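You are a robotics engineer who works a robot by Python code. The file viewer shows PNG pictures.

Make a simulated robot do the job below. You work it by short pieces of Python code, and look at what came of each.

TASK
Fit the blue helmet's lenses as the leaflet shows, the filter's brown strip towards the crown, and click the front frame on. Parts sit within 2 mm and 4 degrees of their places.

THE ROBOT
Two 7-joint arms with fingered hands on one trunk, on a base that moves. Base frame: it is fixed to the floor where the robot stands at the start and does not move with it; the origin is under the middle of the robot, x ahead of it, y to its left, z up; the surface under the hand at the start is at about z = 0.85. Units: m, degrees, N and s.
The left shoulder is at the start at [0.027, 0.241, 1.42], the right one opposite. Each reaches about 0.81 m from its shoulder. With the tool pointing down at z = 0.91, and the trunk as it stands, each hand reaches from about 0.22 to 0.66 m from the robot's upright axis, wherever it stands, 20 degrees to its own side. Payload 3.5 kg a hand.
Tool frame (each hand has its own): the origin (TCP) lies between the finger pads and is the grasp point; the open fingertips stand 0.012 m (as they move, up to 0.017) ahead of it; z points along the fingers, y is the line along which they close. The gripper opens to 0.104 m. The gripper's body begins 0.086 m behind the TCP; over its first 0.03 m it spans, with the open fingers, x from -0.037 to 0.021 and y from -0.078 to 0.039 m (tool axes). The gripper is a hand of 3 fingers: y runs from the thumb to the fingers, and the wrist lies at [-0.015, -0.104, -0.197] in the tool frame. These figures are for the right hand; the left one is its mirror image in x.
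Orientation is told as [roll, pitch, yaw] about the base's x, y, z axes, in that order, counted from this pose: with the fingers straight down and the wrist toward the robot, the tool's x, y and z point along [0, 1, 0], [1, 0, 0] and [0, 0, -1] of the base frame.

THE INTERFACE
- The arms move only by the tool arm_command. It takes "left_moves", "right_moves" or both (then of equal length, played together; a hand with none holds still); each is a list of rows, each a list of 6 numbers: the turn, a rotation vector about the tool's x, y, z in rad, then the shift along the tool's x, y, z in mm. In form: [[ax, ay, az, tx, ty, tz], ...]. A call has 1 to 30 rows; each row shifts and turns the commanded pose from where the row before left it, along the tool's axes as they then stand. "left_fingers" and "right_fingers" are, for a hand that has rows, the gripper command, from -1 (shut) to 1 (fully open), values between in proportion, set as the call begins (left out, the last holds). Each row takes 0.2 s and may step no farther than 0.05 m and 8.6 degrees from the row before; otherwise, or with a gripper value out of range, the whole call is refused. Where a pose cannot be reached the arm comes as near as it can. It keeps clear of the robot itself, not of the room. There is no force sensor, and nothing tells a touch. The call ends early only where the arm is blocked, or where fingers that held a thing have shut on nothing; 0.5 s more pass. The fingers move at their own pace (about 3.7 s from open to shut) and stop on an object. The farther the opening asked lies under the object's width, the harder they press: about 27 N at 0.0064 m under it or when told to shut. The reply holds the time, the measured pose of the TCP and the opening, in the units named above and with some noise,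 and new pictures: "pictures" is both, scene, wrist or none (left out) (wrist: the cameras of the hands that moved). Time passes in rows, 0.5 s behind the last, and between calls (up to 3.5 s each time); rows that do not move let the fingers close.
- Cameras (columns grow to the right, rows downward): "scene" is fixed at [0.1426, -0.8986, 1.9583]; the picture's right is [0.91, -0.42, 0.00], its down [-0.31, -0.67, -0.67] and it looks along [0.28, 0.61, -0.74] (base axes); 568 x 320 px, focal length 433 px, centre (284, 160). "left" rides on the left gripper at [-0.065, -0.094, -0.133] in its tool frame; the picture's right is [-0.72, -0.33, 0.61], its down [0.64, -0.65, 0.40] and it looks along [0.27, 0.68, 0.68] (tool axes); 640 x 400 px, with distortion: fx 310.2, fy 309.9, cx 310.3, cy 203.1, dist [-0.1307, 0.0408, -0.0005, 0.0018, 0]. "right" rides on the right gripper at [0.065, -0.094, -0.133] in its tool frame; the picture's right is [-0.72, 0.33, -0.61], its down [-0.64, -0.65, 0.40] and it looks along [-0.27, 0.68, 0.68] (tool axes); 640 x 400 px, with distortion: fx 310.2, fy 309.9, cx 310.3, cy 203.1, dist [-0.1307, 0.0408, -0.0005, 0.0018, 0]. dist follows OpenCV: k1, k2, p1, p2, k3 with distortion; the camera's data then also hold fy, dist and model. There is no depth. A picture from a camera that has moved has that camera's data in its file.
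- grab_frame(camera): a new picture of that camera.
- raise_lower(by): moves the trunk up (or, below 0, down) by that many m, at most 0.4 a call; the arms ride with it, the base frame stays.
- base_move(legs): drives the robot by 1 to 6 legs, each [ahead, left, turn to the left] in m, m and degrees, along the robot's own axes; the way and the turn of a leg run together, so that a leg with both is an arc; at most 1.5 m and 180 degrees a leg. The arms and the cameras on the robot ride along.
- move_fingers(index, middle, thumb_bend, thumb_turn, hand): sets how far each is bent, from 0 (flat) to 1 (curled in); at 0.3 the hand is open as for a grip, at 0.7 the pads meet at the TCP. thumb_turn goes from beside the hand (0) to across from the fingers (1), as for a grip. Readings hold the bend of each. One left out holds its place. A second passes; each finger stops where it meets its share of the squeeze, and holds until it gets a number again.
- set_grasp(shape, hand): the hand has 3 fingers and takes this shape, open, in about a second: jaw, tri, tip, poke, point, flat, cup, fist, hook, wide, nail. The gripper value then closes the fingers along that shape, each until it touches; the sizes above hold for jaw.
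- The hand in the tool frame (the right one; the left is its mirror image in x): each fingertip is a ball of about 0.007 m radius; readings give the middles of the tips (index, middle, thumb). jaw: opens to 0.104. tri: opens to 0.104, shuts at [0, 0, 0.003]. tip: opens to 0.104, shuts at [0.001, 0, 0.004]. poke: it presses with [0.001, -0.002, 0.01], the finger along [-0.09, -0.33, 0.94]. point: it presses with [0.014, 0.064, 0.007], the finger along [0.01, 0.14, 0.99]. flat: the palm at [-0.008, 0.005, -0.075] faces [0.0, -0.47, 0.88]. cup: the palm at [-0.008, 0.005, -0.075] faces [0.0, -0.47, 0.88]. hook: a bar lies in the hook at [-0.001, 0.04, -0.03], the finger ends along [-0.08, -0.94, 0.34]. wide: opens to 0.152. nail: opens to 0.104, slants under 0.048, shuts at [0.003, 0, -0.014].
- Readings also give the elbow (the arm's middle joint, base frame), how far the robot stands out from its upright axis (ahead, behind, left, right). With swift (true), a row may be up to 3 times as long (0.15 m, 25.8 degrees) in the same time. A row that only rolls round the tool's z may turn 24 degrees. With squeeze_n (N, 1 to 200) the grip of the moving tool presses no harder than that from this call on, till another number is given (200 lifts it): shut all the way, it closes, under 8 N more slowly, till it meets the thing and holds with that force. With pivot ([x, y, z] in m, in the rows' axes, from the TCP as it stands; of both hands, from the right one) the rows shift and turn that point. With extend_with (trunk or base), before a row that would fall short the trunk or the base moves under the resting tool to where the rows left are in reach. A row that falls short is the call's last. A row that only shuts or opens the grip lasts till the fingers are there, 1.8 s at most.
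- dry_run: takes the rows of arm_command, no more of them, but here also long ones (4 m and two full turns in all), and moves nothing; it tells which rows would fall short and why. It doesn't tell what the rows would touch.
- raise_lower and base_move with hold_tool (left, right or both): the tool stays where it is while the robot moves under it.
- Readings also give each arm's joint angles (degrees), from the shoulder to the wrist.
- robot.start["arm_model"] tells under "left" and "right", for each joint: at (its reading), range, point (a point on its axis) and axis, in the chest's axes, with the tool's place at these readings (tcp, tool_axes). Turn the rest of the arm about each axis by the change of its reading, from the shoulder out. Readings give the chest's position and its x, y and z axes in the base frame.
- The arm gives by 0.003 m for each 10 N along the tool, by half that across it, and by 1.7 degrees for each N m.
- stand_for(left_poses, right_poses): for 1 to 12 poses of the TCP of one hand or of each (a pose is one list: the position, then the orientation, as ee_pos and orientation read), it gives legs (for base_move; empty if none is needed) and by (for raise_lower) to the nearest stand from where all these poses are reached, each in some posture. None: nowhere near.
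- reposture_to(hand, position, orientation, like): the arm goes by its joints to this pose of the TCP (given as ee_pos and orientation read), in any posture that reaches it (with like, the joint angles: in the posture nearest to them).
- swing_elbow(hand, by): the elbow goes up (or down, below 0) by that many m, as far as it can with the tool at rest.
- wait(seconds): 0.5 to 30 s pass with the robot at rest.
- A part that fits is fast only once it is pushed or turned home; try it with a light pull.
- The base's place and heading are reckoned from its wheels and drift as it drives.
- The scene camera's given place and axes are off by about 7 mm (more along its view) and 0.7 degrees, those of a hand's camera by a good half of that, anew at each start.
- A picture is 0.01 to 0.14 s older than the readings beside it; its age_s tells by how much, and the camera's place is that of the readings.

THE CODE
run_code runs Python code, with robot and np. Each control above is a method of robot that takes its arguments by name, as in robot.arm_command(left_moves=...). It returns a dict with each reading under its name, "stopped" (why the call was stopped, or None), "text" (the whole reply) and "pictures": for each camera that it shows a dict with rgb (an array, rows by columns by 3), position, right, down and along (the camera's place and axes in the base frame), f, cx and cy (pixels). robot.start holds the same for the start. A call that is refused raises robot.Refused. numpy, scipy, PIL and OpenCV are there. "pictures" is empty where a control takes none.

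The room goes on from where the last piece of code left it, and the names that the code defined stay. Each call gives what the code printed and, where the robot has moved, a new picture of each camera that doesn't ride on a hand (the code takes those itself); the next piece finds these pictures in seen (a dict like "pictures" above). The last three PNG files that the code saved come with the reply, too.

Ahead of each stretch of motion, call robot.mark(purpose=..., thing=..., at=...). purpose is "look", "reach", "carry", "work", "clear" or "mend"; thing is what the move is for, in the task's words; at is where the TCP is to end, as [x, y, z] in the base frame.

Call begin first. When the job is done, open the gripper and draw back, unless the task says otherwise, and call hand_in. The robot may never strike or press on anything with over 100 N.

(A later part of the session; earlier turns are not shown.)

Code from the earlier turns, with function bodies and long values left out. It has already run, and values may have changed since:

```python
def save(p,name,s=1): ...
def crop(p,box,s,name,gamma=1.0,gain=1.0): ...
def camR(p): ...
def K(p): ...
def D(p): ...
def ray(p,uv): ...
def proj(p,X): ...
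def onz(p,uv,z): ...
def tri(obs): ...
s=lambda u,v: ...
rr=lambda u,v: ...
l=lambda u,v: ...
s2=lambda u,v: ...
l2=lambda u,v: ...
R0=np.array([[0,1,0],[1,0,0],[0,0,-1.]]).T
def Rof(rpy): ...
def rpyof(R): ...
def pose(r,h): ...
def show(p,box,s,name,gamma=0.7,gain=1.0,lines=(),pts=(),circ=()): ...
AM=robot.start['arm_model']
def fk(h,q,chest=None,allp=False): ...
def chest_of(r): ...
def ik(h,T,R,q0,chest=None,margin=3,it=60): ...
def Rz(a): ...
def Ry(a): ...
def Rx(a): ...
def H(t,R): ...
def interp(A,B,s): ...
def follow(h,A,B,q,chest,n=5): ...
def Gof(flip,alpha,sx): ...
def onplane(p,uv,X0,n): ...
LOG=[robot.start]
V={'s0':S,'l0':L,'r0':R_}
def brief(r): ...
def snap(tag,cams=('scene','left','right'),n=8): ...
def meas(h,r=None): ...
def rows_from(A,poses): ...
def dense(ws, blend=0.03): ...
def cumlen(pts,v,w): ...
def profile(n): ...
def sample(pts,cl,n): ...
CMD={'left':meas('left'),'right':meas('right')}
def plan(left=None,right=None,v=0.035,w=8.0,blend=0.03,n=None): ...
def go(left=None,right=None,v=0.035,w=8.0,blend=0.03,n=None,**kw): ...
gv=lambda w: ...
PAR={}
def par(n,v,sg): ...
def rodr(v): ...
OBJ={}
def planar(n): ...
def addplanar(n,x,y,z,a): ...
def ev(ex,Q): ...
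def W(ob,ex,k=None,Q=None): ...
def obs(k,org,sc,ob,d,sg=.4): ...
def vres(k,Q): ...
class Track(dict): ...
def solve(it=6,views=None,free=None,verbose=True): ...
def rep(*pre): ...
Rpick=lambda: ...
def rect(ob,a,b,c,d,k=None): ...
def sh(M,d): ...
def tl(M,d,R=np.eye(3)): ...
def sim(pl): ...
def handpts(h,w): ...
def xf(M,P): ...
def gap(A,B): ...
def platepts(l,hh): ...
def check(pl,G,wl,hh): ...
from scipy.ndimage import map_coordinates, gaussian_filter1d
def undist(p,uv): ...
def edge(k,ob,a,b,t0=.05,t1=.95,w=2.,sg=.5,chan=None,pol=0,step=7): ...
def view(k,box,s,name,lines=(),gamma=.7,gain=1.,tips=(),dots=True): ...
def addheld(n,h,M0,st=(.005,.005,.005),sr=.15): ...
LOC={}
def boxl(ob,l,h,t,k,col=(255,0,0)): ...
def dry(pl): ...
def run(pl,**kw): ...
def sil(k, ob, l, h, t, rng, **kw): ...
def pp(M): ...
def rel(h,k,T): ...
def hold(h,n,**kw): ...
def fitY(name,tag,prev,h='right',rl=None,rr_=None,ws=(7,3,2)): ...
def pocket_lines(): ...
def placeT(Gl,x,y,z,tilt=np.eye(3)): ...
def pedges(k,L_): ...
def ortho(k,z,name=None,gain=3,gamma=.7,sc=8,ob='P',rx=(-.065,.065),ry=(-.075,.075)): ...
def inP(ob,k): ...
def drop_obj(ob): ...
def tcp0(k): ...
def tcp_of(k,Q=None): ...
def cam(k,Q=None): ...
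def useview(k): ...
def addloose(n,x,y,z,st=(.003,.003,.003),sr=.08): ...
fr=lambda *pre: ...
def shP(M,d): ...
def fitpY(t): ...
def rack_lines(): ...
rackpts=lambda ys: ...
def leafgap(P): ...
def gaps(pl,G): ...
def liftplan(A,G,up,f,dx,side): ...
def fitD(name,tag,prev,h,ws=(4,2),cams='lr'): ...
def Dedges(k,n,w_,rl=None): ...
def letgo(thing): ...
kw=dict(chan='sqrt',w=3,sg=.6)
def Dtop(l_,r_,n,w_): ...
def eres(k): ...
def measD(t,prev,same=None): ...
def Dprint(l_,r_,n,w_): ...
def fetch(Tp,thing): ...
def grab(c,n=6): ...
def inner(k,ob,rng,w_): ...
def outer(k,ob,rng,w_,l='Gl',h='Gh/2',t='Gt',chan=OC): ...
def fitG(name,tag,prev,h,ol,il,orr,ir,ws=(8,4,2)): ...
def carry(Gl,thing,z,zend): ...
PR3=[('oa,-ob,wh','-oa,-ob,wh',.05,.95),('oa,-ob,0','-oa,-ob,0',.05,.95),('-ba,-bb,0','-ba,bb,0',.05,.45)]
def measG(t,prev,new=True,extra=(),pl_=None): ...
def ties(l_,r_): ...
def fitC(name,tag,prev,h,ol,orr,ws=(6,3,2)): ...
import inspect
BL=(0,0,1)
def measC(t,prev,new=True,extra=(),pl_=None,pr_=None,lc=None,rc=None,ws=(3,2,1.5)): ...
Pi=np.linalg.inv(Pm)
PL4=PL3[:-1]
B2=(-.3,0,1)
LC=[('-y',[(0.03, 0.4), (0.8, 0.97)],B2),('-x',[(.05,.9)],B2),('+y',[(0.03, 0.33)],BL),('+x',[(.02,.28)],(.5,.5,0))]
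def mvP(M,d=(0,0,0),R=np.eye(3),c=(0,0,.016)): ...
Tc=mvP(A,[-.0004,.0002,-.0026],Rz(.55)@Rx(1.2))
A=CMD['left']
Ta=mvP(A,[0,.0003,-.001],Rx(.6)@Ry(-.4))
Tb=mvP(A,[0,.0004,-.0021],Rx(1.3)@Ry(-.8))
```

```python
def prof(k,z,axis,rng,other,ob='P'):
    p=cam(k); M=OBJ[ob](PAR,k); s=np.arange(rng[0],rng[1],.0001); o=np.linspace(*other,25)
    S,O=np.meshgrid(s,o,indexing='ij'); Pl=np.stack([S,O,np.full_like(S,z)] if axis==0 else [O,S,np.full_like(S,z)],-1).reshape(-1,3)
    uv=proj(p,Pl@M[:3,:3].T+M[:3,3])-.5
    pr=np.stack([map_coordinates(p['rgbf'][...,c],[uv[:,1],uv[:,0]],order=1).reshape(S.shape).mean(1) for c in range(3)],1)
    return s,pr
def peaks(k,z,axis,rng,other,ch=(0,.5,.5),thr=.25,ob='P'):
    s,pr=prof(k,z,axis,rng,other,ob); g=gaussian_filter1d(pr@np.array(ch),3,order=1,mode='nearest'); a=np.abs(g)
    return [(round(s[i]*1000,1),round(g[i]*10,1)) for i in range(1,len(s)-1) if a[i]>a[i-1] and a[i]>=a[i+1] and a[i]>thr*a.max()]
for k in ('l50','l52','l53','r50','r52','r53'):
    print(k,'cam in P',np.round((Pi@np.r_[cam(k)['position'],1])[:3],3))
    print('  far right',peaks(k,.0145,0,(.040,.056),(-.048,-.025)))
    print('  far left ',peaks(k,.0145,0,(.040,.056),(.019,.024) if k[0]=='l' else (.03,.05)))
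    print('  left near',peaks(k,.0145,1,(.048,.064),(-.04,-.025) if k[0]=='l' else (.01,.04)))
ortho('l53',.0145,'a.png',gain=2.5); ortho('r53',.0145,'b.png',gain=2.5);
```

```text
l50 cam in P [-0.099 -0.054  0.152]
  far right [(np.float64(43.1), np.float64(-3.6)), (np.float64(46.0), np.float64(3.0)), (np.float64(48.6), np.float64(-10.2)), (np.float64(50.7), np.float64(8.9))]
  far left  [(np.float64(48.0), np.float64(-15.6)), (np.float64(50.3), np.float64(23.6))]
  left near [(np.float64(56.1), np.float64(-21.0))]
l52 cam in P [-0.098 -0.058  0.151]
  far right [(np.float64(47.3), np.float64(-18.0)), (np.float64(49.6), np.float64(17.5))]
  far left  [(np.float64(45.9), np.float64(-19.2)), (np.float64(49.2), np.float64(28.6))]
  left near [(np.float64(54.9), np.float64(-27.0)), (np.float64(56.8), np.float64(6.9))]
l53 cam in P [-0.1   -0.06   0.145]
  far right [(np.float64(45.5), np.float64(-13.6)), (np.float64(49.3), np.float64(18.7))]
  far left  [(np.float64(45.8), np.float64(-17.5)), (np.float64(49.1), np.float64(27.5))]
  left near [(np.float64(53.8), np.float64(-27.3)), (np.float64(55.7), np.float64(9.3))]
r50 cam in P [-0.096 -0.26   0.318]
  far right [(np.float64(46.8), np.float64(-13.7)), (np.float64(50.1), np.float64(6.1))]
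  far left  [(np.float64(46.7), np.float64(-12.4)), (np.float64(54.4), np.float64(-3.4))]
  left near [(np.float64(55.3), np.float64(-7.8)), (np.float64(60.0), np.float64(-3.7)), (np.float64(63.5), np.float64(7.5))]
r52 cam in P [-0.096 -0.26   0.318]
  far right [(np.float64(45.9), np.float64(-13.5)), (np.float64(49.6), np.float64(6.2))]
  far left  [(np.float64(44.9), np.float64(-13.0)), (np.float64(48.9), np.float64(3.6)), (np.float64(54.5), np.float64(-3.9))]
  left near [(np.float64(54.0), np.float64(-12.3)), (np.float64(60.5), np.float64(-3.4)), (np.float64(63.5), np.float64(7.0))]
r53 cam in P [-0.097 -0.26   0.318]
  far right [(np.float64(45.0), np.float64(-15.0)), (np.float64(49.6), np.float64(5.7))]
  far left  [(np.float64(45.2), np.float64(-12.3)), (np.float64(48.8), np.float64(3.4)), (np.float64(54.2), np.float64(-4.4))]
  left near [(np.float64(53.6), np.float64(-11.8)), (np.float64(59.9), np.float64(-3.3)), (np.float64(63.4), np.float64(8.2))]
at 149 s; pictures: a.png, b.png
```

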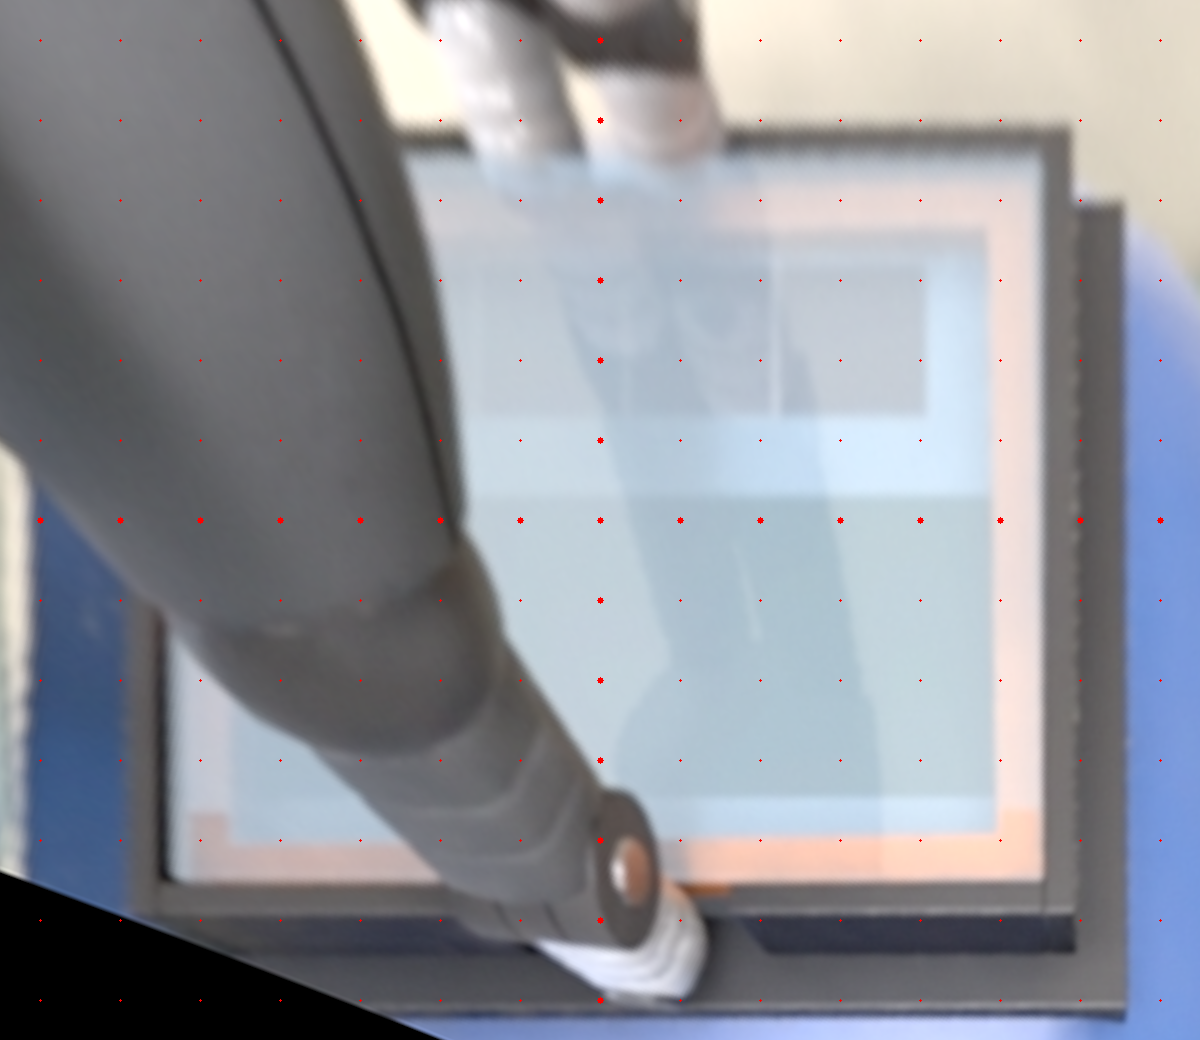

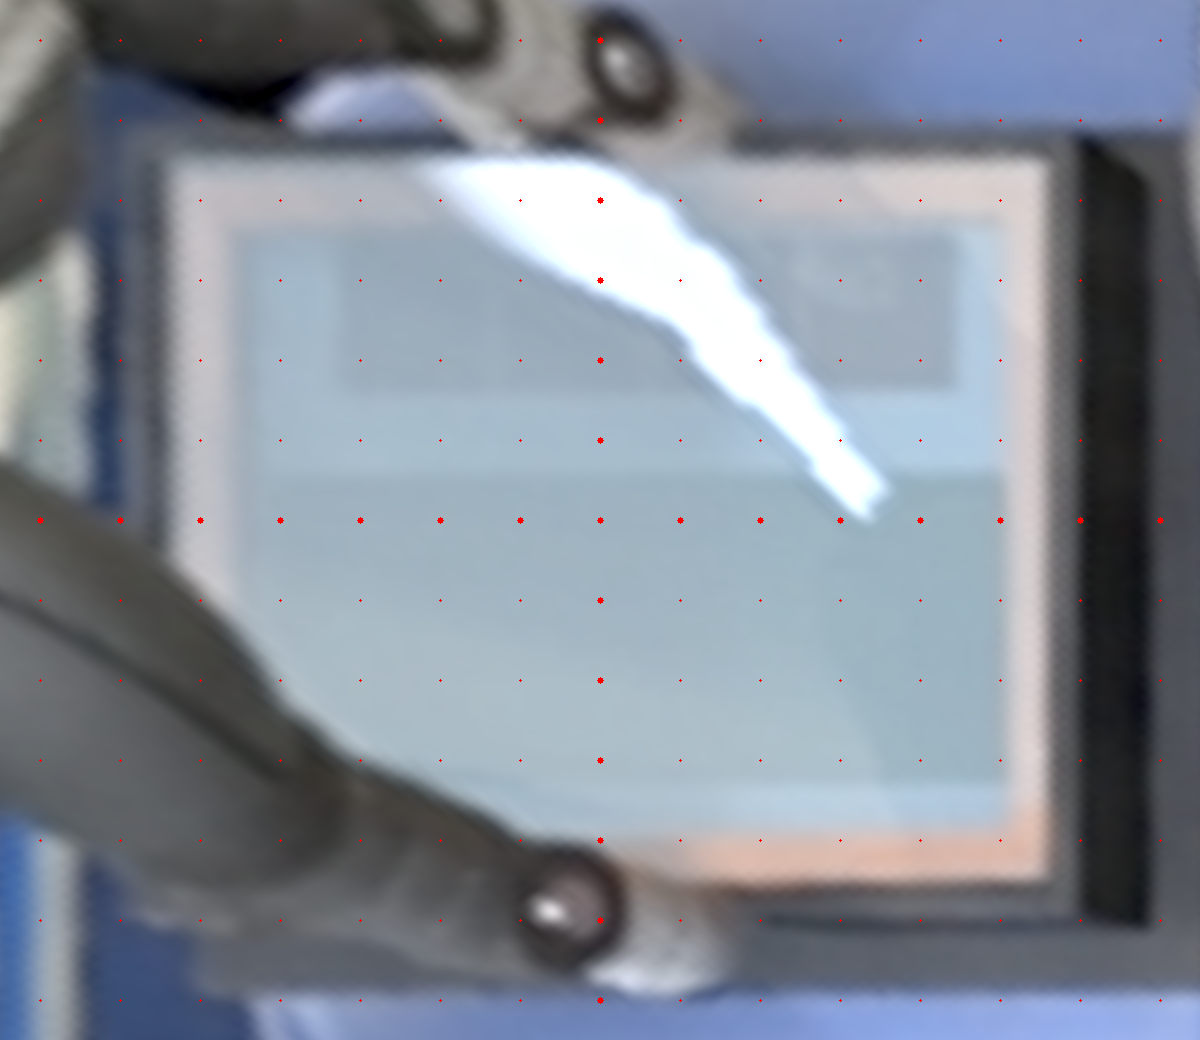

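```python
A=CMD['left']
robot.mark(purpose='clear',thing='clear outer lens',at=[float(x) for x in sh(A,[0,0,.03])[:3,3]])
r=hold('left',2,left_fingers=gv(.098))
snap(54,('left','right')); useview('l54'); useview('r54')
PL5=PL4+[('oa,-ob,wh','oa,-nw,wh',.1,.9)]
for w_ in (3,2,1.5):
    kw['w']=w_; pedges('l54',PL4); pedges('r54',PR3); edge('l54','P','oa,-ob,wh','oa,-nw,wh',.1,.9,w=w_,chan=(1,.5,-.5),pol=0)
    solve(4,views=['l54','r54'],free=fr('v_'),verbose=w_==1.5)
for k in ('l54','r54'):
    print(k)
    print('  far right',[(float(a),float(b)) for a,b in peaks(k,.0145,0,(.040,.056),(-.048,-.025))])
    print('  far left ',[(float(a),float(b)) for a,b in peaks(k,.0145,0,(.040,.056),(.019,.024) if k[0]=='l' else (.03,.05))])
    print('  left near',[(float(a),float(b)) for a,b in peaks(k,.0145,1,(.048,.064),(-.04,-.025) if k[0]=='l' else (.01,.04))])
ortho('l54',.0145,'a.png',gain=2.); ortho('r54',.0145,'b.png',gain=2.);
```

```text
t 149.8 stopped None
left [0.5854, 0.1623, 0.9861] [-2.9, -2.0, 13.5] w 0.0975 bend [0.33, 0.33, 0.33, 0.97] q [41.5, 15.7, -38.0, 83.3, 7.7, -77.7, 48.8]
    tips [[-0.0072, 0.053, 0.0055], [0.0119, 0.0553, 0.0055], [0.0001, -0.056, 0.0031]]
right [0.5699, -0.0325, 1.1334] [44.9, 11.9, 35.2] w 0.0213 bend [0.61, 0.62, 0.62, 1.0] q [69.3, 4.8, -27.2, 40.7, 71.9, -85.6, 2.2]
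    tips [[0.0059, 0.0178, 0.0041], [-0.0106, 0.018, 0.0032], [-0.0001, -0.0191, 0.0032]]
left err mm [ 0.3 -0.7 -0.5] deg [-0.34  0.14  0.05]
{'l54': 0.67, 'r54': 0.11}
l54
  far right [(43.5, -23.1), (45.6, 6.8), (49.2, 18.6)]
  far left  [(43.6, -12.7), (49.0, 25.9)]
  left near [(53.5, -27.6), (55.4, 10.8)]
r54
  far right [(43.5, -18.1), (48.9, 6.4)]
  far left  [(43.0, -14.4), (49.0, -4.4)]
  left near [(53.2, -12.6), (56.7, 3.3), (59.9, -3.2), (63.4, 5.9)]
at 150 s; pictures: scene, a.png, b.png
```

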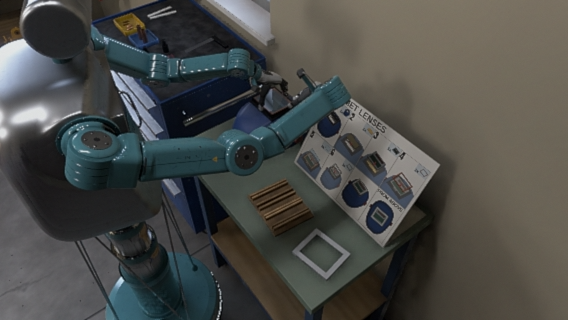

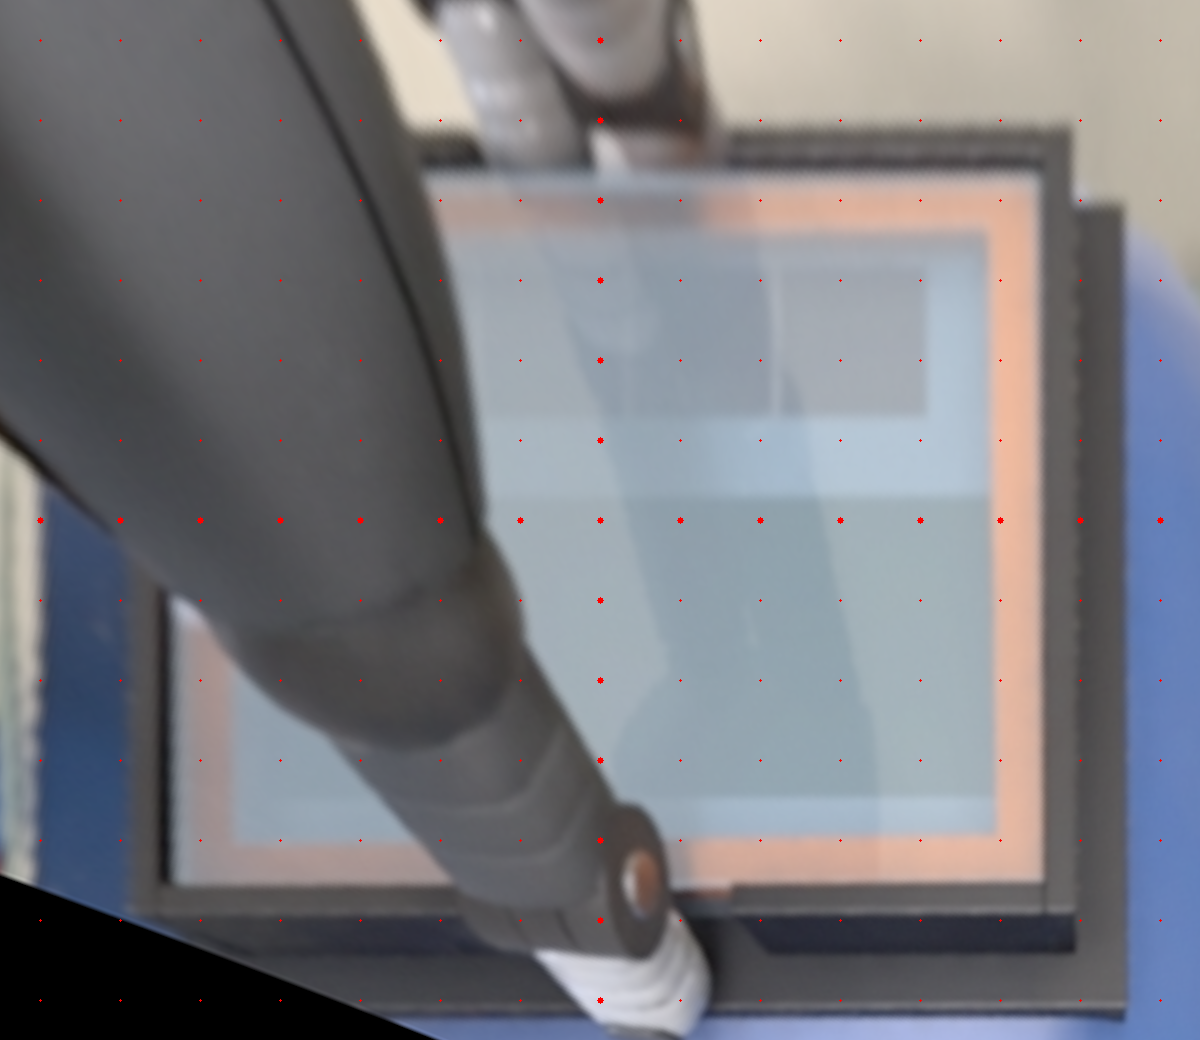

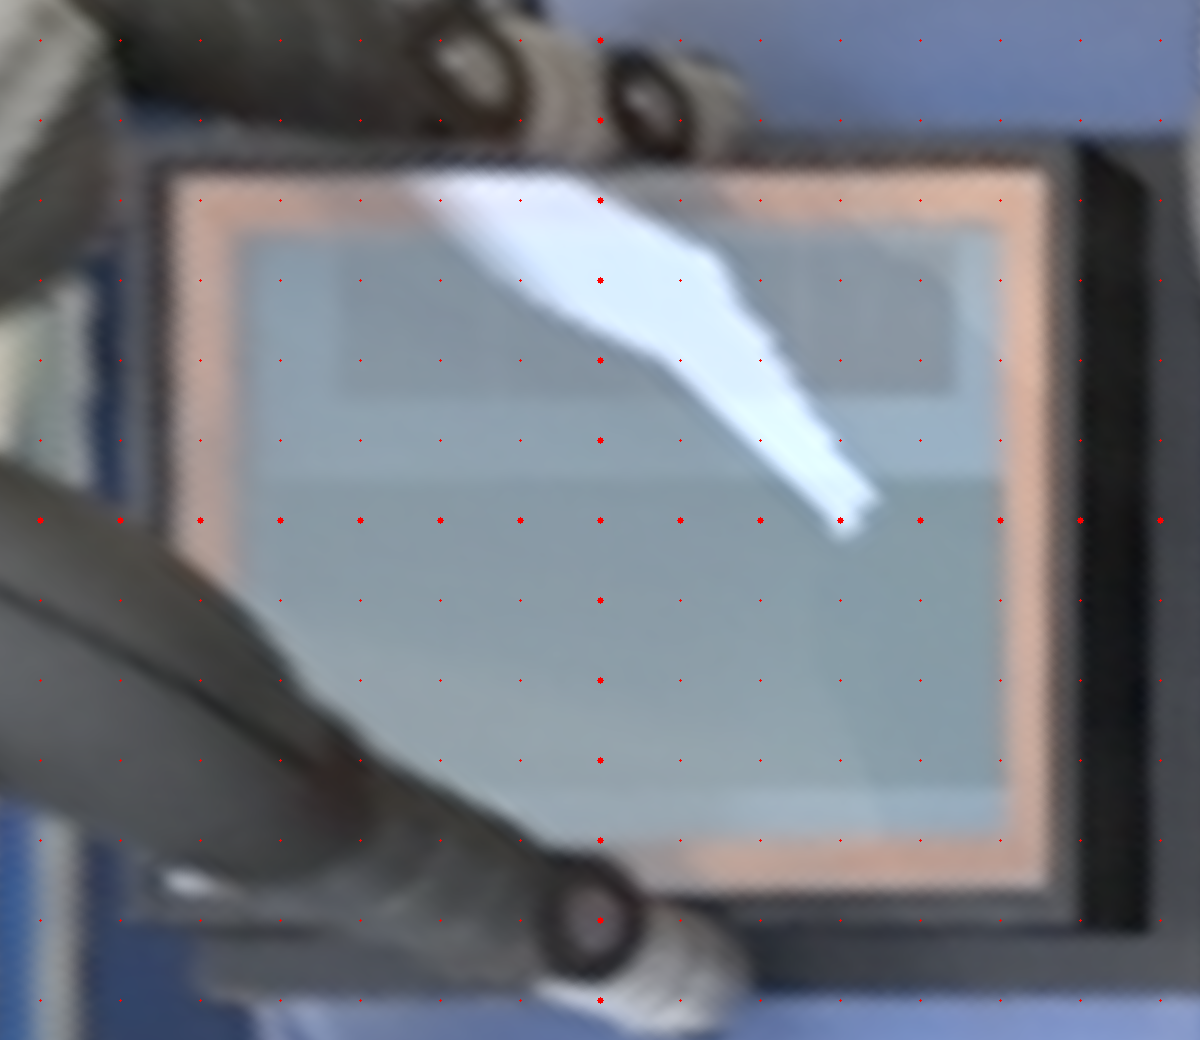

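```python
Fm=OBJ['F'](PAR,None); print(pp(Fm)); rep('F','f')
c=[]
for k in V:
    try: p=cam(k)
    except Exception as e: p=V[k]
    d=Fm[:3,3]-np.array(p['position']); 
    if d@np.array(p['along'])/np.linalg.norm(d)<.6: continue
    uv=proj(p,Fm[:3,3])
    if 10<uv[0]<630 and 10<uv[1]<390: c.append((round(float(np.linalg.norm(d)),3),k,uv.round(0),np.round(-d@Fm[:3,:3],2)))
for x in sorted(c,key=lambda x:x[0]): print(x)
```

```text
[ 497.8 -371.7  862.8] mm [ 0.    0.   22.39] deg
Fx=497.8±0.5  Fy=-371.7±0.6  Fz=862.8±0.9  Fa=390.8±2.6  fa=53.6±0.3  fb=63.7±0.4  fi=39.5±0.2  fj=49.5±0.3
(0.38, 'r1', array([264., 359.]), array([-0.03,  0.19,  0.33]))
(0.451, 'r0', array([234., 361.]), array([-0.03,  0.19,  0.41]))
(1.275, 's0', array([321., 253.]), array([-0.54, -0.36,  1.1 ]))
(1.275, 's1', array([321., 253.]), array([-0.54, -0.36,  1.1 ]))
(1.275, 's2', array([321., 253.]), array([-0.54, -0.36,  1.1 ]))
(1.275, 's5', array([321., 253.]), array([-0.54, -0.36,  1.1 ]))
(1.275, 's6', array([321., 253.]), array([-0.54, -0.36,  1.1 ]))
(1.275, 's15', array([321., 253.]), array([-0.54, -0.36,  1.1 ]))
(1.275, 's19', array([321., 253.]), array([-0.54, -0.36,  1.1 ]))
(1.275, 's21', array([321., 253.]), array([-0.54, -0.36,  1.1 ]))
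(1.275, 's25', array([321., 253.]), array([-0.54, -0.36,  1.1 ]))
(1.275, 's30', array([321., 253.]), array([-0.54, -0.36,  1.1 ]))
(1.275, 's32', array([321., 253.]), array([-0.54, -0.36,  1.1 ]))
(1.275, 's38', array([321., 253.]), array([-0.54, -0.36,  1.1 ]))
(1.275, 's42', array([321., 253.]), array([-0.54, -0.36,  1.1 ]))
(1.275, 's43', array([321., 253.]), array([-0.54, -0.36,  1.1 ]))
(1.275, 's48', array([321., 253.]), array([-0.54, -0.36,  1.1 ]))
at 150 s; pictures: none, as the robot has not moved
```

```python
view('r1',(190,300,340,400),8,'a.png',gamma=.7,dots=False)
S=dict(cam('s0')); ks=[k for k in V if k[0]=='s']; 
st=np.stack([V[k]['rgbf'] for k in ks]); S['rgbf']=np.median(st,0).astype(np.float32)
show(S,(280,215,365,290),12,'b.png',gamma=.7)
print([k for k in V if k[0]=='r'])
import glob; print(glob.glob('*.png'))
```

```text
['r0', 'r1', 'r2', 'r3', 'r4', 'r5', 'r6', 'r7', 'r8', 'r9', 'r10', 'r11', 'r12', 'r13', 'r14', 'r15', 'r16', 'r17', 'r18', 'r19', 'r20', 'r21', 'r22', 'r23', 'r25', 'r26', 'r27', 'r28', 'r29', 'r30', 'r31', 'r32', 'r33', 'r34', 'r35', 'r36', 'r38', 'r39', 'r40', 'r41', 'r42', 'r43', 'r44', 'r45', 'r46', 'r48', 'r49', 'r50', 'r51', 'r52', 'r53', 'r54']
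['left0.png', 'a.png', 'c.png', 'right0.png', 'scene0.png', 'left.png', 'b.png', 'right.png']
at 150 s; pictures: a.png, b.png
```

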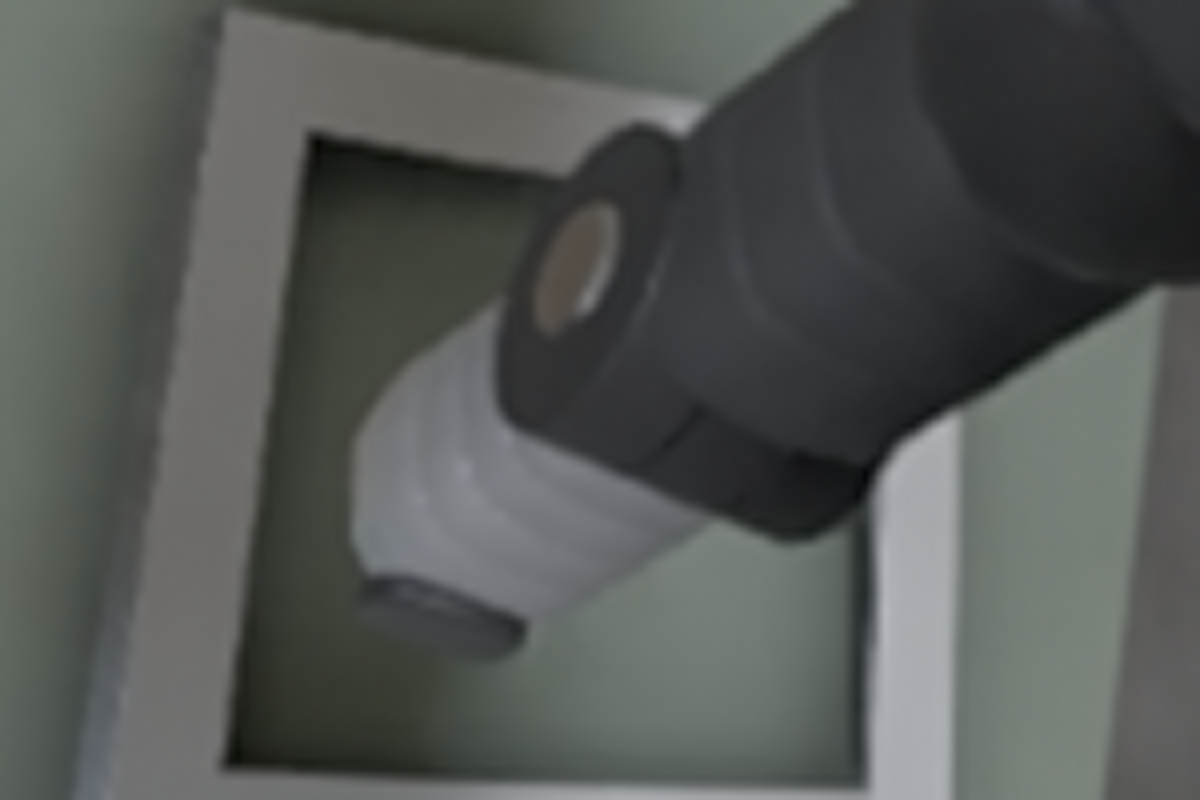

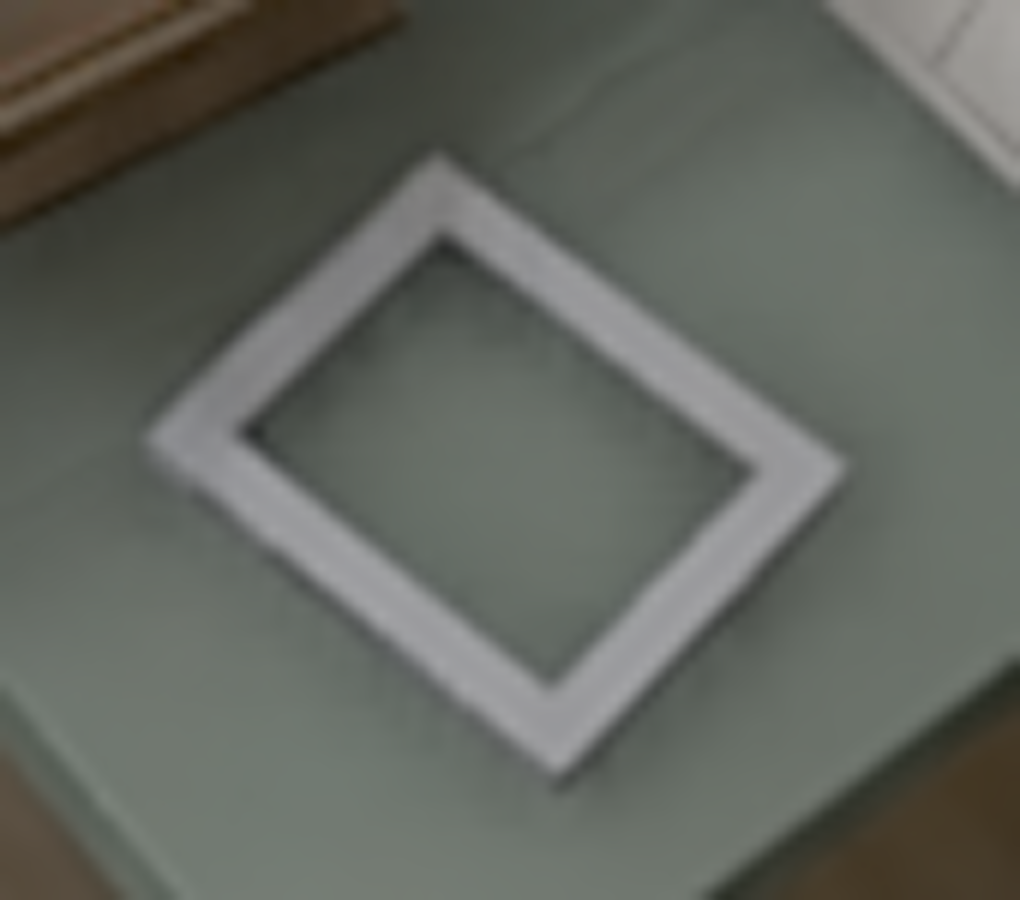

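```python
print({k:v for k,v in LOG[-1].items() if k not in('pictures','text')})
pick=[.498,-.372,.865,0,0,22.4]; place=[.586,.162,.995,0,0,12.6]; above=[.586,.162,1.04,0,0,12.6]
print(robot.stand_for(right_poses=[pick])['text'])
print(robot.stand_for(right_poses=[place,above])['text'])
print(robot.stand_for(right_poses=[pick,place,above])['text'])
ch=chest_of(LOG[-1]); P=fk('right',np.array(LOG[-1]['right_joint angles']),ch,True)[2]; print(P.round(3)); print(AM['right']['range'],AM['left']['range'])
show(S,(0,0,568,320),3,'a.png',gamma=.55)
```

```text
{'stopped': None, 'time': 149.8, 'left_ee_pos': [0.5854, 0.1623, 0.9861], 'left_orientation': [-2.9, -2.0, 13.5], 'left_grip_width': 0.0975, 'left_shape': 'jaw', 'left_bend': [0.33, 0.33, 0.33, 0.97], 'left_fingertips': [[-0.0072, 0.053, 0.0055], [0.0119, 0.0553, 0.0055], [0.0001, -0.056, 0.0031]], 'left_joint angles': [41.5, 15.7, -38.0, 83.3, 7.7, -77.7, 48.8], 'left_elbow': [0.2381, 0.3038, 1.1243], 'right_ee_pos': [0.5699, -0.0325, 1.1334], 'right_orientation': [44.9, 11.9, 35.2], 'right_grip_width': 0.0213, 'right_shape': 'jaw', 'right_bend': [0.61, 0.62, 0.62, 1.0], 'right_fingertips': [[0.0059, 0.0178, 0.0041], [-0.0106, 0.018, 0.0032], [-0.0001, -0.0191, 0.0032]], 'right_joint angles': [69.3, 4.8, -27.2, 40.7, 71.9, -85.6, 2.2], 'right_elbow': [0.3231, -0.2512, 1.2437], "left joints allow a turn about the tool's z of": [100.0, -80.0], 'trunk travel left (down, up)': [-0.435, 0.319], 'robot x, y, heading': [-0.0005, 0.0022, 0.4], 'stands out': [0.657, 0.24, 0.379, 0.32], 'chest position': [0.0155, 0.0006, 1.3412], 'chest axes': [[0.999, 0.0, -0.0454], [0.0, 1.0, 0.0], [0.0454, 0.0, 0.999]]}
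legs: []
by: -0.1
legs: [[0.0, 0.075, 0.0], [0.0, 0.0, 15.0]]
by: -0.1
legs: [[0.0, 0.075, 0.0], [0.0, 0.0, 15.0]]
by: -0.1
[[ 0.035 -0.173  1.34 ]
 [ 0.035 -0.24   1.34 ]
 [ 0.118 -0.248  1.305]
 [ 0.323 -0.252  1.244]
 [ 0.416 -0.243  1.24 ]
 [ 0.595 -0.198  1.282]
 [ 0.598 -0.158  1.245]]
[[-66.0, 170.0], [-23.0, 147.0], [-147.0, 147.0], [2.0, 144.0], [-164.0, 164.0], [-115.0, 115.0], [-172.0, 172.0]] [[-66.0, 170.0], [-23.0, 147.0], [-147.0, 147.0], [2.0, 144.0], [-164.0, 164.0], [-115.0, 115.0], [-172.0, 172.0]]
at 150 s; pictures: scene, a.png
```

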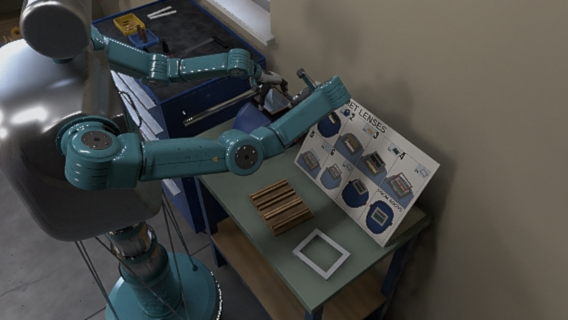

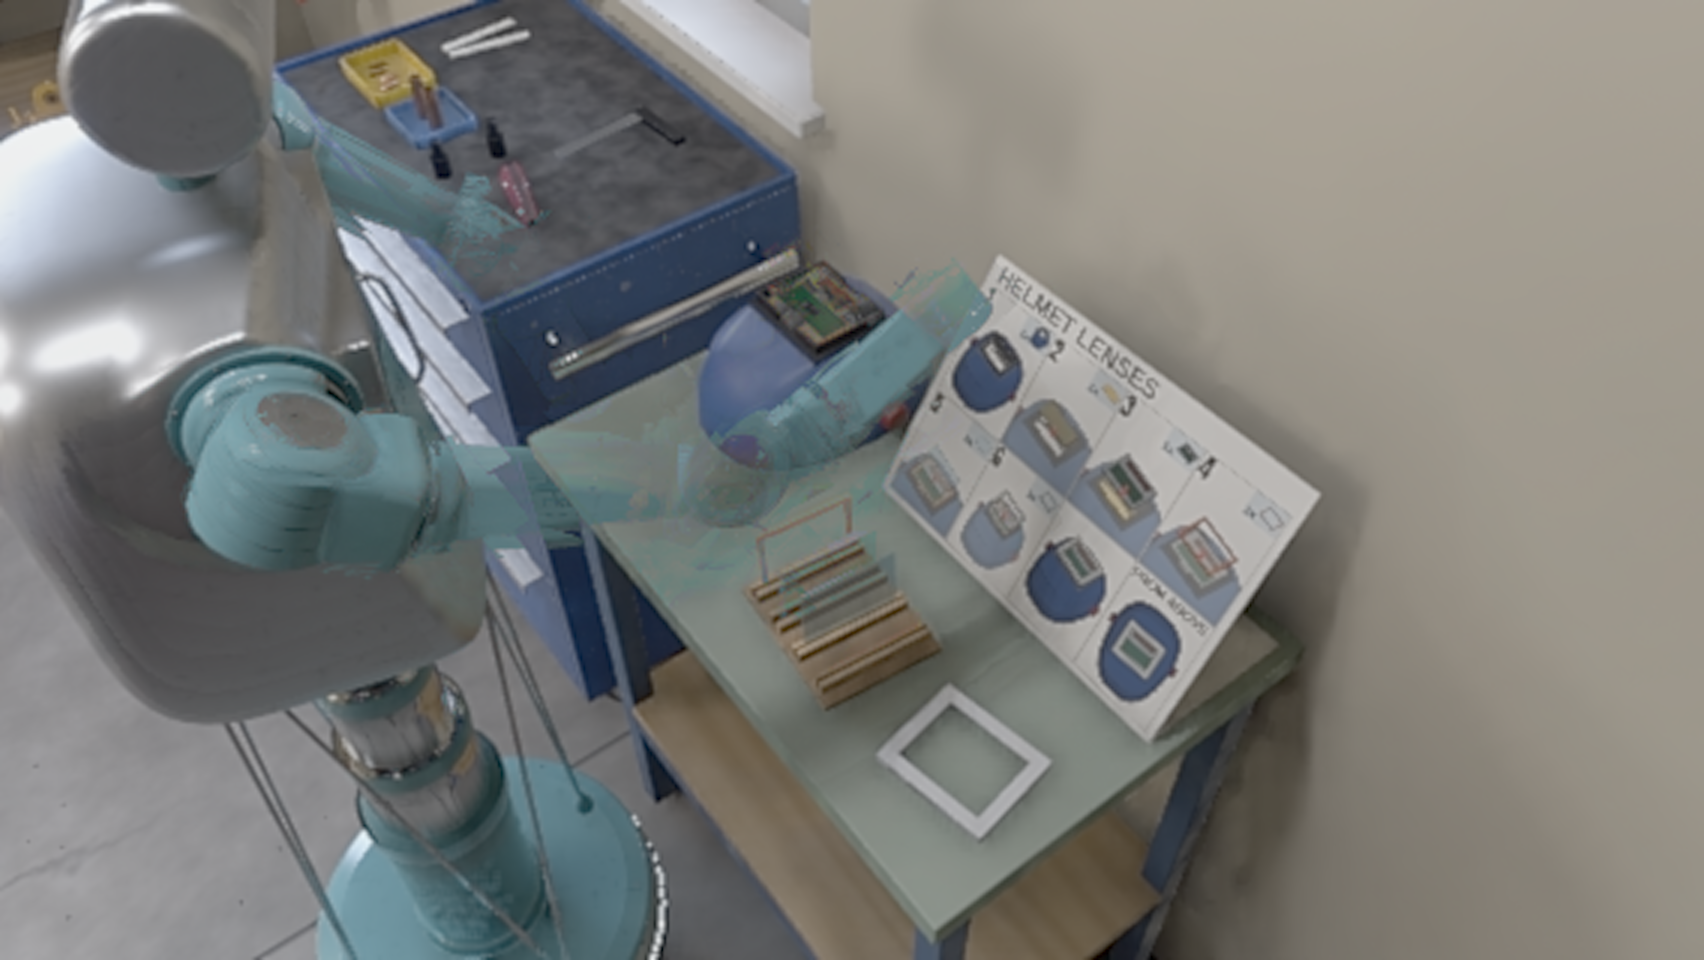

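```python
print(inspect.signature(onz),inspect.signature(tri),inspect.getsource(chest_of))
ps=cam('s0')
for nm,uv,z in [('cab bottom corner',(590/3,698/3),.1),('cab bottom corner',(590/3,698/3),.14),('cab top near',(483/3,308/3),.98),('cab top near',(483/3,308/3),1.02),('cab top far',(795/3,175/3),.98),('cab top far',(795/3,175/3),1.02),('cab top nl',(278/3,68/3),1.0),('table nl',(530/3,437/3),.853),('table nr',(937/3,932/3),.853),('table fr',(1303/3,647/3),.853),('leg',(658/3,800/3),0),('knife',(518/3,195/3),1.0),('bottle',(443/3,175/3),1.0)]:
    print(nm,onz(ps,uv,z).round(3))
ch=chest_of(LOG[-1])
def chest_at(dx,dy,yaw,dz):
    return (Rz(yaw)@ch[0]+[dx,dy,dz],Rz(yaw)@ch[1])
q0=np.array([35,15,-35,70,15,-65,45.])
for dz in (0,-.03,-.05,-.08,-.1):
    q,e=ik('right',np.array(pick[:3]),Rof(pick[3:]),q0,chest_at(0,0,0,dz)); print('pick',dz,q.round(),round(e,4))
for st in [(0,.075,15,-.1),(0,.1,15,-.06),(0,.15,15,-.06),(0,.2,0,-.06),(0,.2,10,-.06),(0,.25,0,-.06),(.02,.15,12,-.06)]:
    c_=chest_at(*st); q,e=ik('right',np.array(place[:3]),Rof(place[3:]),q0,c_); print('place',st,q.round(),round(e,4),fk('right',q,c_,True)[2][3].round(3))
print(robot.start['right_joint angles'],robot.start['right_ee_pos'],robot.start['right_orientation'])
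```

```text
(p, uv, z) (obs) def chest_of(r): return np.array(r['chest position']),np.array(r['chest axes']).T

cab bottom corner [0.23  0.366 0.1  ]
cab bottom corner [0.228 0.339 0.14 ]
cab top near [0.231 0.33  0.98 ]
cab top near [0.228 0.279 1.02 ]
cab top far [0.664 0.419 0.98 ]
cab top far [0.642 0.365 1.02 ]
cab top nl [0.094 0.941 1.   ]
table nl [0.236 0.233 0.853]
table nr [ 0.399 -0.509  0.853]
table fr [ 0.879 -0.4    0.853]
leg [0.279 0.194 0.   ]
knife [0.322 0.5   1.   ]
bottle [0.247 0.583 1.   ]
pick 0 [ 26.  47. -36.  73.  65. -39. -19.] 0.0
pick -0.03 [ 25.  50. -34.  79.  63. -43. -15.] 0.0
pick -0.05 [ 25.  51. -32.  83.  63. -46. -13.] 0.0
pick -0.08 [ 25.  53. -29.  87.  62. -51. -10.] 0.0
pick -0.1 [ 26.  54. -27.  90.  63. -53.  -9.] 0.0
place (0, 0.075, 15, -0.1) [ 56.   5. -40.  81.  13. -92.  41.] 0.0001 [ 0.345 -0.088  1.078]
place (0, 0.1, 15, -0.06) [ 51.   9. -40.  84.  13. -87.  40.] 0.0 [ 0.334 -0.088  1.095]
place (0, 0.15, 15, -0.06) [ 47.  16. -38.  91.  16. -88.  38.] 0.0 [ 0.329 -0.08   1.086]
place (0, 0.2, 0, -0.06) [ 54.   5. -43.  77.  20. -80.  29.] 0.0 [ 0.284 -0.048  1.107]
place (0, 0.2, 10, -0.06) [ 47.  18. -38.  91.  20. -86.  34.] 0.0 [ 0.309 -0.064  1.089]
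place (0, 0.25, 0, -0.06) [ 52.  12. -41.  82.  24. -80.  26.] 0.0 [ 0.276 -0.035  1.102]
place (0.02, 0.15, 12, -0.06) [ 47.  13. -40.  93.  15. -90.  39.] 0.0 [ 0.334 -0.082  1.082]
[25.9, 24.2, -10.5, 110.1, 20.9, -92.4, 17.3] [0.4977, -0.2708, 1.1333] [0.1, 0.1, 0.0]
at 150 s; pictures: none, as the robot has not moved
```

```python
BM=H([-.02,.09,0],Rz(16)); Pm=OBJ['P'](PAR,None)
Lafter=Pm@H([-.01,.20,.105],Rz(-45)@R0); Lbefore=np.linalg.inv(BM)@Lafter
print(Lafter[:3,3].round(3),Lbefore[:3,3].round(3))
Rh=H([.4978,-.3717,.915],Rof([0,0,22.4]))
A=CMD['left']
pl=plan(left=[sh(A,[0,0,.045]),Lbefore],right=[sh(Rh,[0,0.02,.06]),Rh],blend=.02)
dry(pl); sim(pl)
print('leaf',[round(leafgap(xf(M,handpts('right',.104))),3) for M in pl['right']])
print('hands',[round(gap(xf(a,handpts('left',.098)),xf(b,handpts('right',.104))),3) for a,b in zip(pl['left'],pl['right'])])
print([np.round((Pi@M)[:3,3]*1000,1) for M in pl['left'][:8]])
dry({'right':pl['right']+[sh(Rh,[0,0,-.03]),sh(Rh,[0,0,-.052])]})
c_=chest_at(-.02,.09,16,0); q,e=ik('right',np.array(place[:3]),Rof(place[3:]),q0,c_); print(q.round(),e,fk('right',q,c_,True)[2][3].round(3))
```

```text
[0.533 0.355 1.08 ] [0.604 0.102 1.08 ]
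16 rows: every row is in reach
left 0 [0.585 0.163 0.99 ] [ 42.  16. -38.  84.   8. -78.  49.] 0.0 elb [0.24 0.31 1.13] wr [0.47 0.16 1.18] cam [0.5  0.08 1.12]
left 3 [0.587 0.158 1.036] [ 45.  17. -37.  88.  13. -83.  43.] 0.0 elb [0.25 0.31 1.14] wr [0.47 0.16 1.23] cam [0.5  0.08 1.17]
left 6 [0.592 0.142 1.048] [ 49.  19. -38.  86.  25. -78.  27.] 0.0 elb [0.26 0.32 1.15] wr [0.49 0.18 1.24] cam [0.49 0.09 1.18]
left 9 [0.597 0.126 1.061] [ 53.  19. -38.  80.  37. -74.  10.] 0.0 elb [0.27 0.32 1.17] wr [0.5  0.19 1.26] cam [0.48 0.11 1.19]
left 12 [0.602 0.11  1.074] [ 58.  17. -39.  72.  50. -73.  -9.] 0.0 elb [0.29 0.31 1.19] wr [0.53 0.19 1.27] cam [0.49 0.12 1.21]
left 15 [0.604 0.102 1.08 ] [ 61.  15. -39.  66.  55. -74. -19.] 0.0 elb [0.3  0.3  1.21] wr [0.55 0.19 1.28] cam [0.49 0.13 1.21]
right 0 [ 0.57  -0.036  1.133] [ 69.   6. -27.  43.  72. -86.   3.] 0.0001 elb [ 0.32 -0.26  1.24] wr [ 0.59 -0.2   1.28] cam [ 0.54 -0.11  1.29]
right 3 [ 0.554 -0.103  1.099] [ 58.  17. -28.  63.  68. -86.   5.] 0.0 elb [ 0.29 -0.31  1.2 ] wr [ 0.55 -0.25  1.27] cam [ 0.51 -0.16  1.26]
right 6 [ 0.535 -0.19   1.056] [ 47.  29. -27.  80.  64. -82.   3.] 0.0 elb [ 0.24 -0.37  1.17] wr [ 0.5  -0.31  1.24] cam [ 0.46 -0.22  1.21]
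right 9 [ 0.515 -0.276  1.013] [ 35.  40. -23.  90.  60. -73.  -3.] 0.0 elb [ 0.19 -0.42  1.15] wr [ 0.45 -0.36  1.21] cam [ 0.42 -0.27  1.16]
right 12 [ 0.498 -0.356  0.962] [ 22.  47. -19.  91.  56. -59. -10.] 0.0 elb [ 0.13 -0.46  1.15] wr [ 0.41 -0.41  1.16] cam [ 0.39 -0.33  1.09]
right 15 [ 0.498 -0.372  0.915] [ 21.  45. -20.  83.  58. -53. -17.] 0.0001 elb [ 0.13 -0.45  1.14] wr [ 0.41 -0.43  1.11] cam [ 0.39 -0.35  1.05]
leaf [0.082, 0.084, 0.089, 0.094, 0.098, 0.102, 0.106, 0.11, 0.115, 0.119, 0.124, 0.128, 0.125, 0.114, 0.107, 0.105]
hands [0.108, 0.117, 0.138, 0.172, 0.204, 0.238, 0.27, 0.296, 0.317, 0.337, 0.358, 0.38, 0.397, 0.405, 0.41, 0.412]
[array([-0.5,  1.4, 15.6]), array([-0.5,  1.4, 27.3]), array([-0.5,  0.9, 46.9]), array([-0.1, -4.2, 60.9]), array([ 0.4, -9.8, 65.1]), array([  0.9, -15.3,  69.3]), array([  1.3, -20.8,  73.5]), array([  1.8, -26.3,  77.7])]
18 rows: every row is in reach
[ 49.   7. -41.  72.  10. -76.  40.] 1.841903394908657e-05 [ 0.309 -0.086  1.147]
at 150 s; pictures: scene
```

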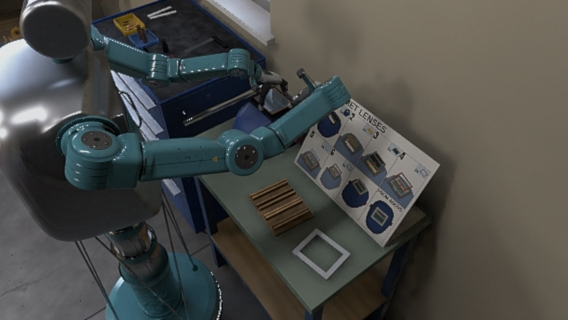

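```python
pl=plan(left=[sh(A,[0,0,.045]),Lbefore],right=[sh(Rh,[0,0.02,.06]),Rh],blend=.02,n=18)
# gentler first rows for the left hand
lp=[shP(A,[.0003,-.0003,.002]),shP(A,[.0005,-.0006,.008]),shP(A,[.0005,-.001,.019])]
CMD['left']=lp[-1]; rest=plan(left=[sh(A,[0,0,.05]),Lbefore],blend=.015,n=16)['left'][1:]; CMD['left']=A
pl['left']=lp+rest
print([np.round((Pi@M)[:3,3]*1000,1) for M in pl['left'][:8]])
robot.mark(purpose='reach',thing='front frame',at=[.498,-.372,.865])
r=run(pl,left_fingers=1.,right_fingers=1.)
r=robot.set_grasp(shape='wide',hand='right'); brief(r)
snap(55,('left','right','scene')); useview('l55'); useview('r55')
fl=lambda k:[(rect('F','fa,fb,0','-fa,fb,0','-fa,-fb,0','fa,-fb,0',k),(255,0,0)),(rect('F','fi,fj,0','-fi,fj,0','-fi,-fj,0','fi,-fj,0',k),(255,0,0))]
view('r55',(0,0,640,400),2,'a.png',lines=fl('r55')); view('l55',(0,0,640,400),2,'b.png'); view('r55',(80,150,400,400),4,'c.png')
```

```text
[array([-0.2,  1.1, 13.7]), array([-0. ,  0.8, 19.7]), array([-0. ,  0.4, 30.7]), array([-0.3,  0.8, 45.8]), array([-0.3, -1.1, 62.4]), array([ 0.1, -6.4, 67. ]), array([  0.6, -11.7,  70.6]), array([  1. , -17. ,  74.2])]
18 rows: every row is in reach
t 153.7 stopped None
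left [0.6055, 0.1015, 1.0786] [0.5, -0.1, -48.5] w 0.0974 bend [0.33, 0.31, 0.33, 0.97] q [60.8, 14.5, -38.0, 66.4, 53.9, -74.6, -19.8]
    tips [[-0.0058, 0.0539, 0.0044], [0.0114, 0.058, 0.0036], [-0.0001, -0.0591, 0.0018]]
right [0.4996, -0.3729, 0.9141] [0.1, 0.1, 22.3] w 0.0953 bend [0.32, 0.3, 0.34, 0.97] q [21.2, 45.9, -21.7, 82.3, 58.8, -51.8, -16.9]
    tips [[0.0063, 0.0587, 0.0015], [-0.011, 0.0587, 0.0035], [0.0, -0.0591, 0.0021]]
left err mm [ 1.3 -0.7 -1.3] deg [ 0.26 -0.44 -0.09]
right err mm [ 1.8 -1.2 -0.9] deg [ 0.05  0.13 -0.1 ]
t 154.9 stopped None
left [0.6054, 0.1016, 1.0784] [0.4, -0.1, -48.3] w 0.0974 bend [0.33, 0.31, 0.33, 0.97] q [60.8, 14.5, -38.0, 66.4, 53.8, -74.6, -19.7]
    tips [[-0.0058, 0.0539, 0.0044], [0.0114, 0.058, 0.0036], [-0.0001, -0.0591, 0.0018]]
right [0.4997, -0.373, 0.9146] [0.0, 0.1, 22.3] w 0.1512 bend [0.15, 0.16, 0.0, 1.0] q [21.2, 45.9, -21.7, 82.4, 58.7, -51.8, -16.8]
    tips [[0.0058, 0.0824, -0.0143], [-0.0114, 0.0831, -0.0132], [0.0009, -0.0833, -0.0141]]
at 158 s; pictures: scene, a.png, b.png, c.png
```

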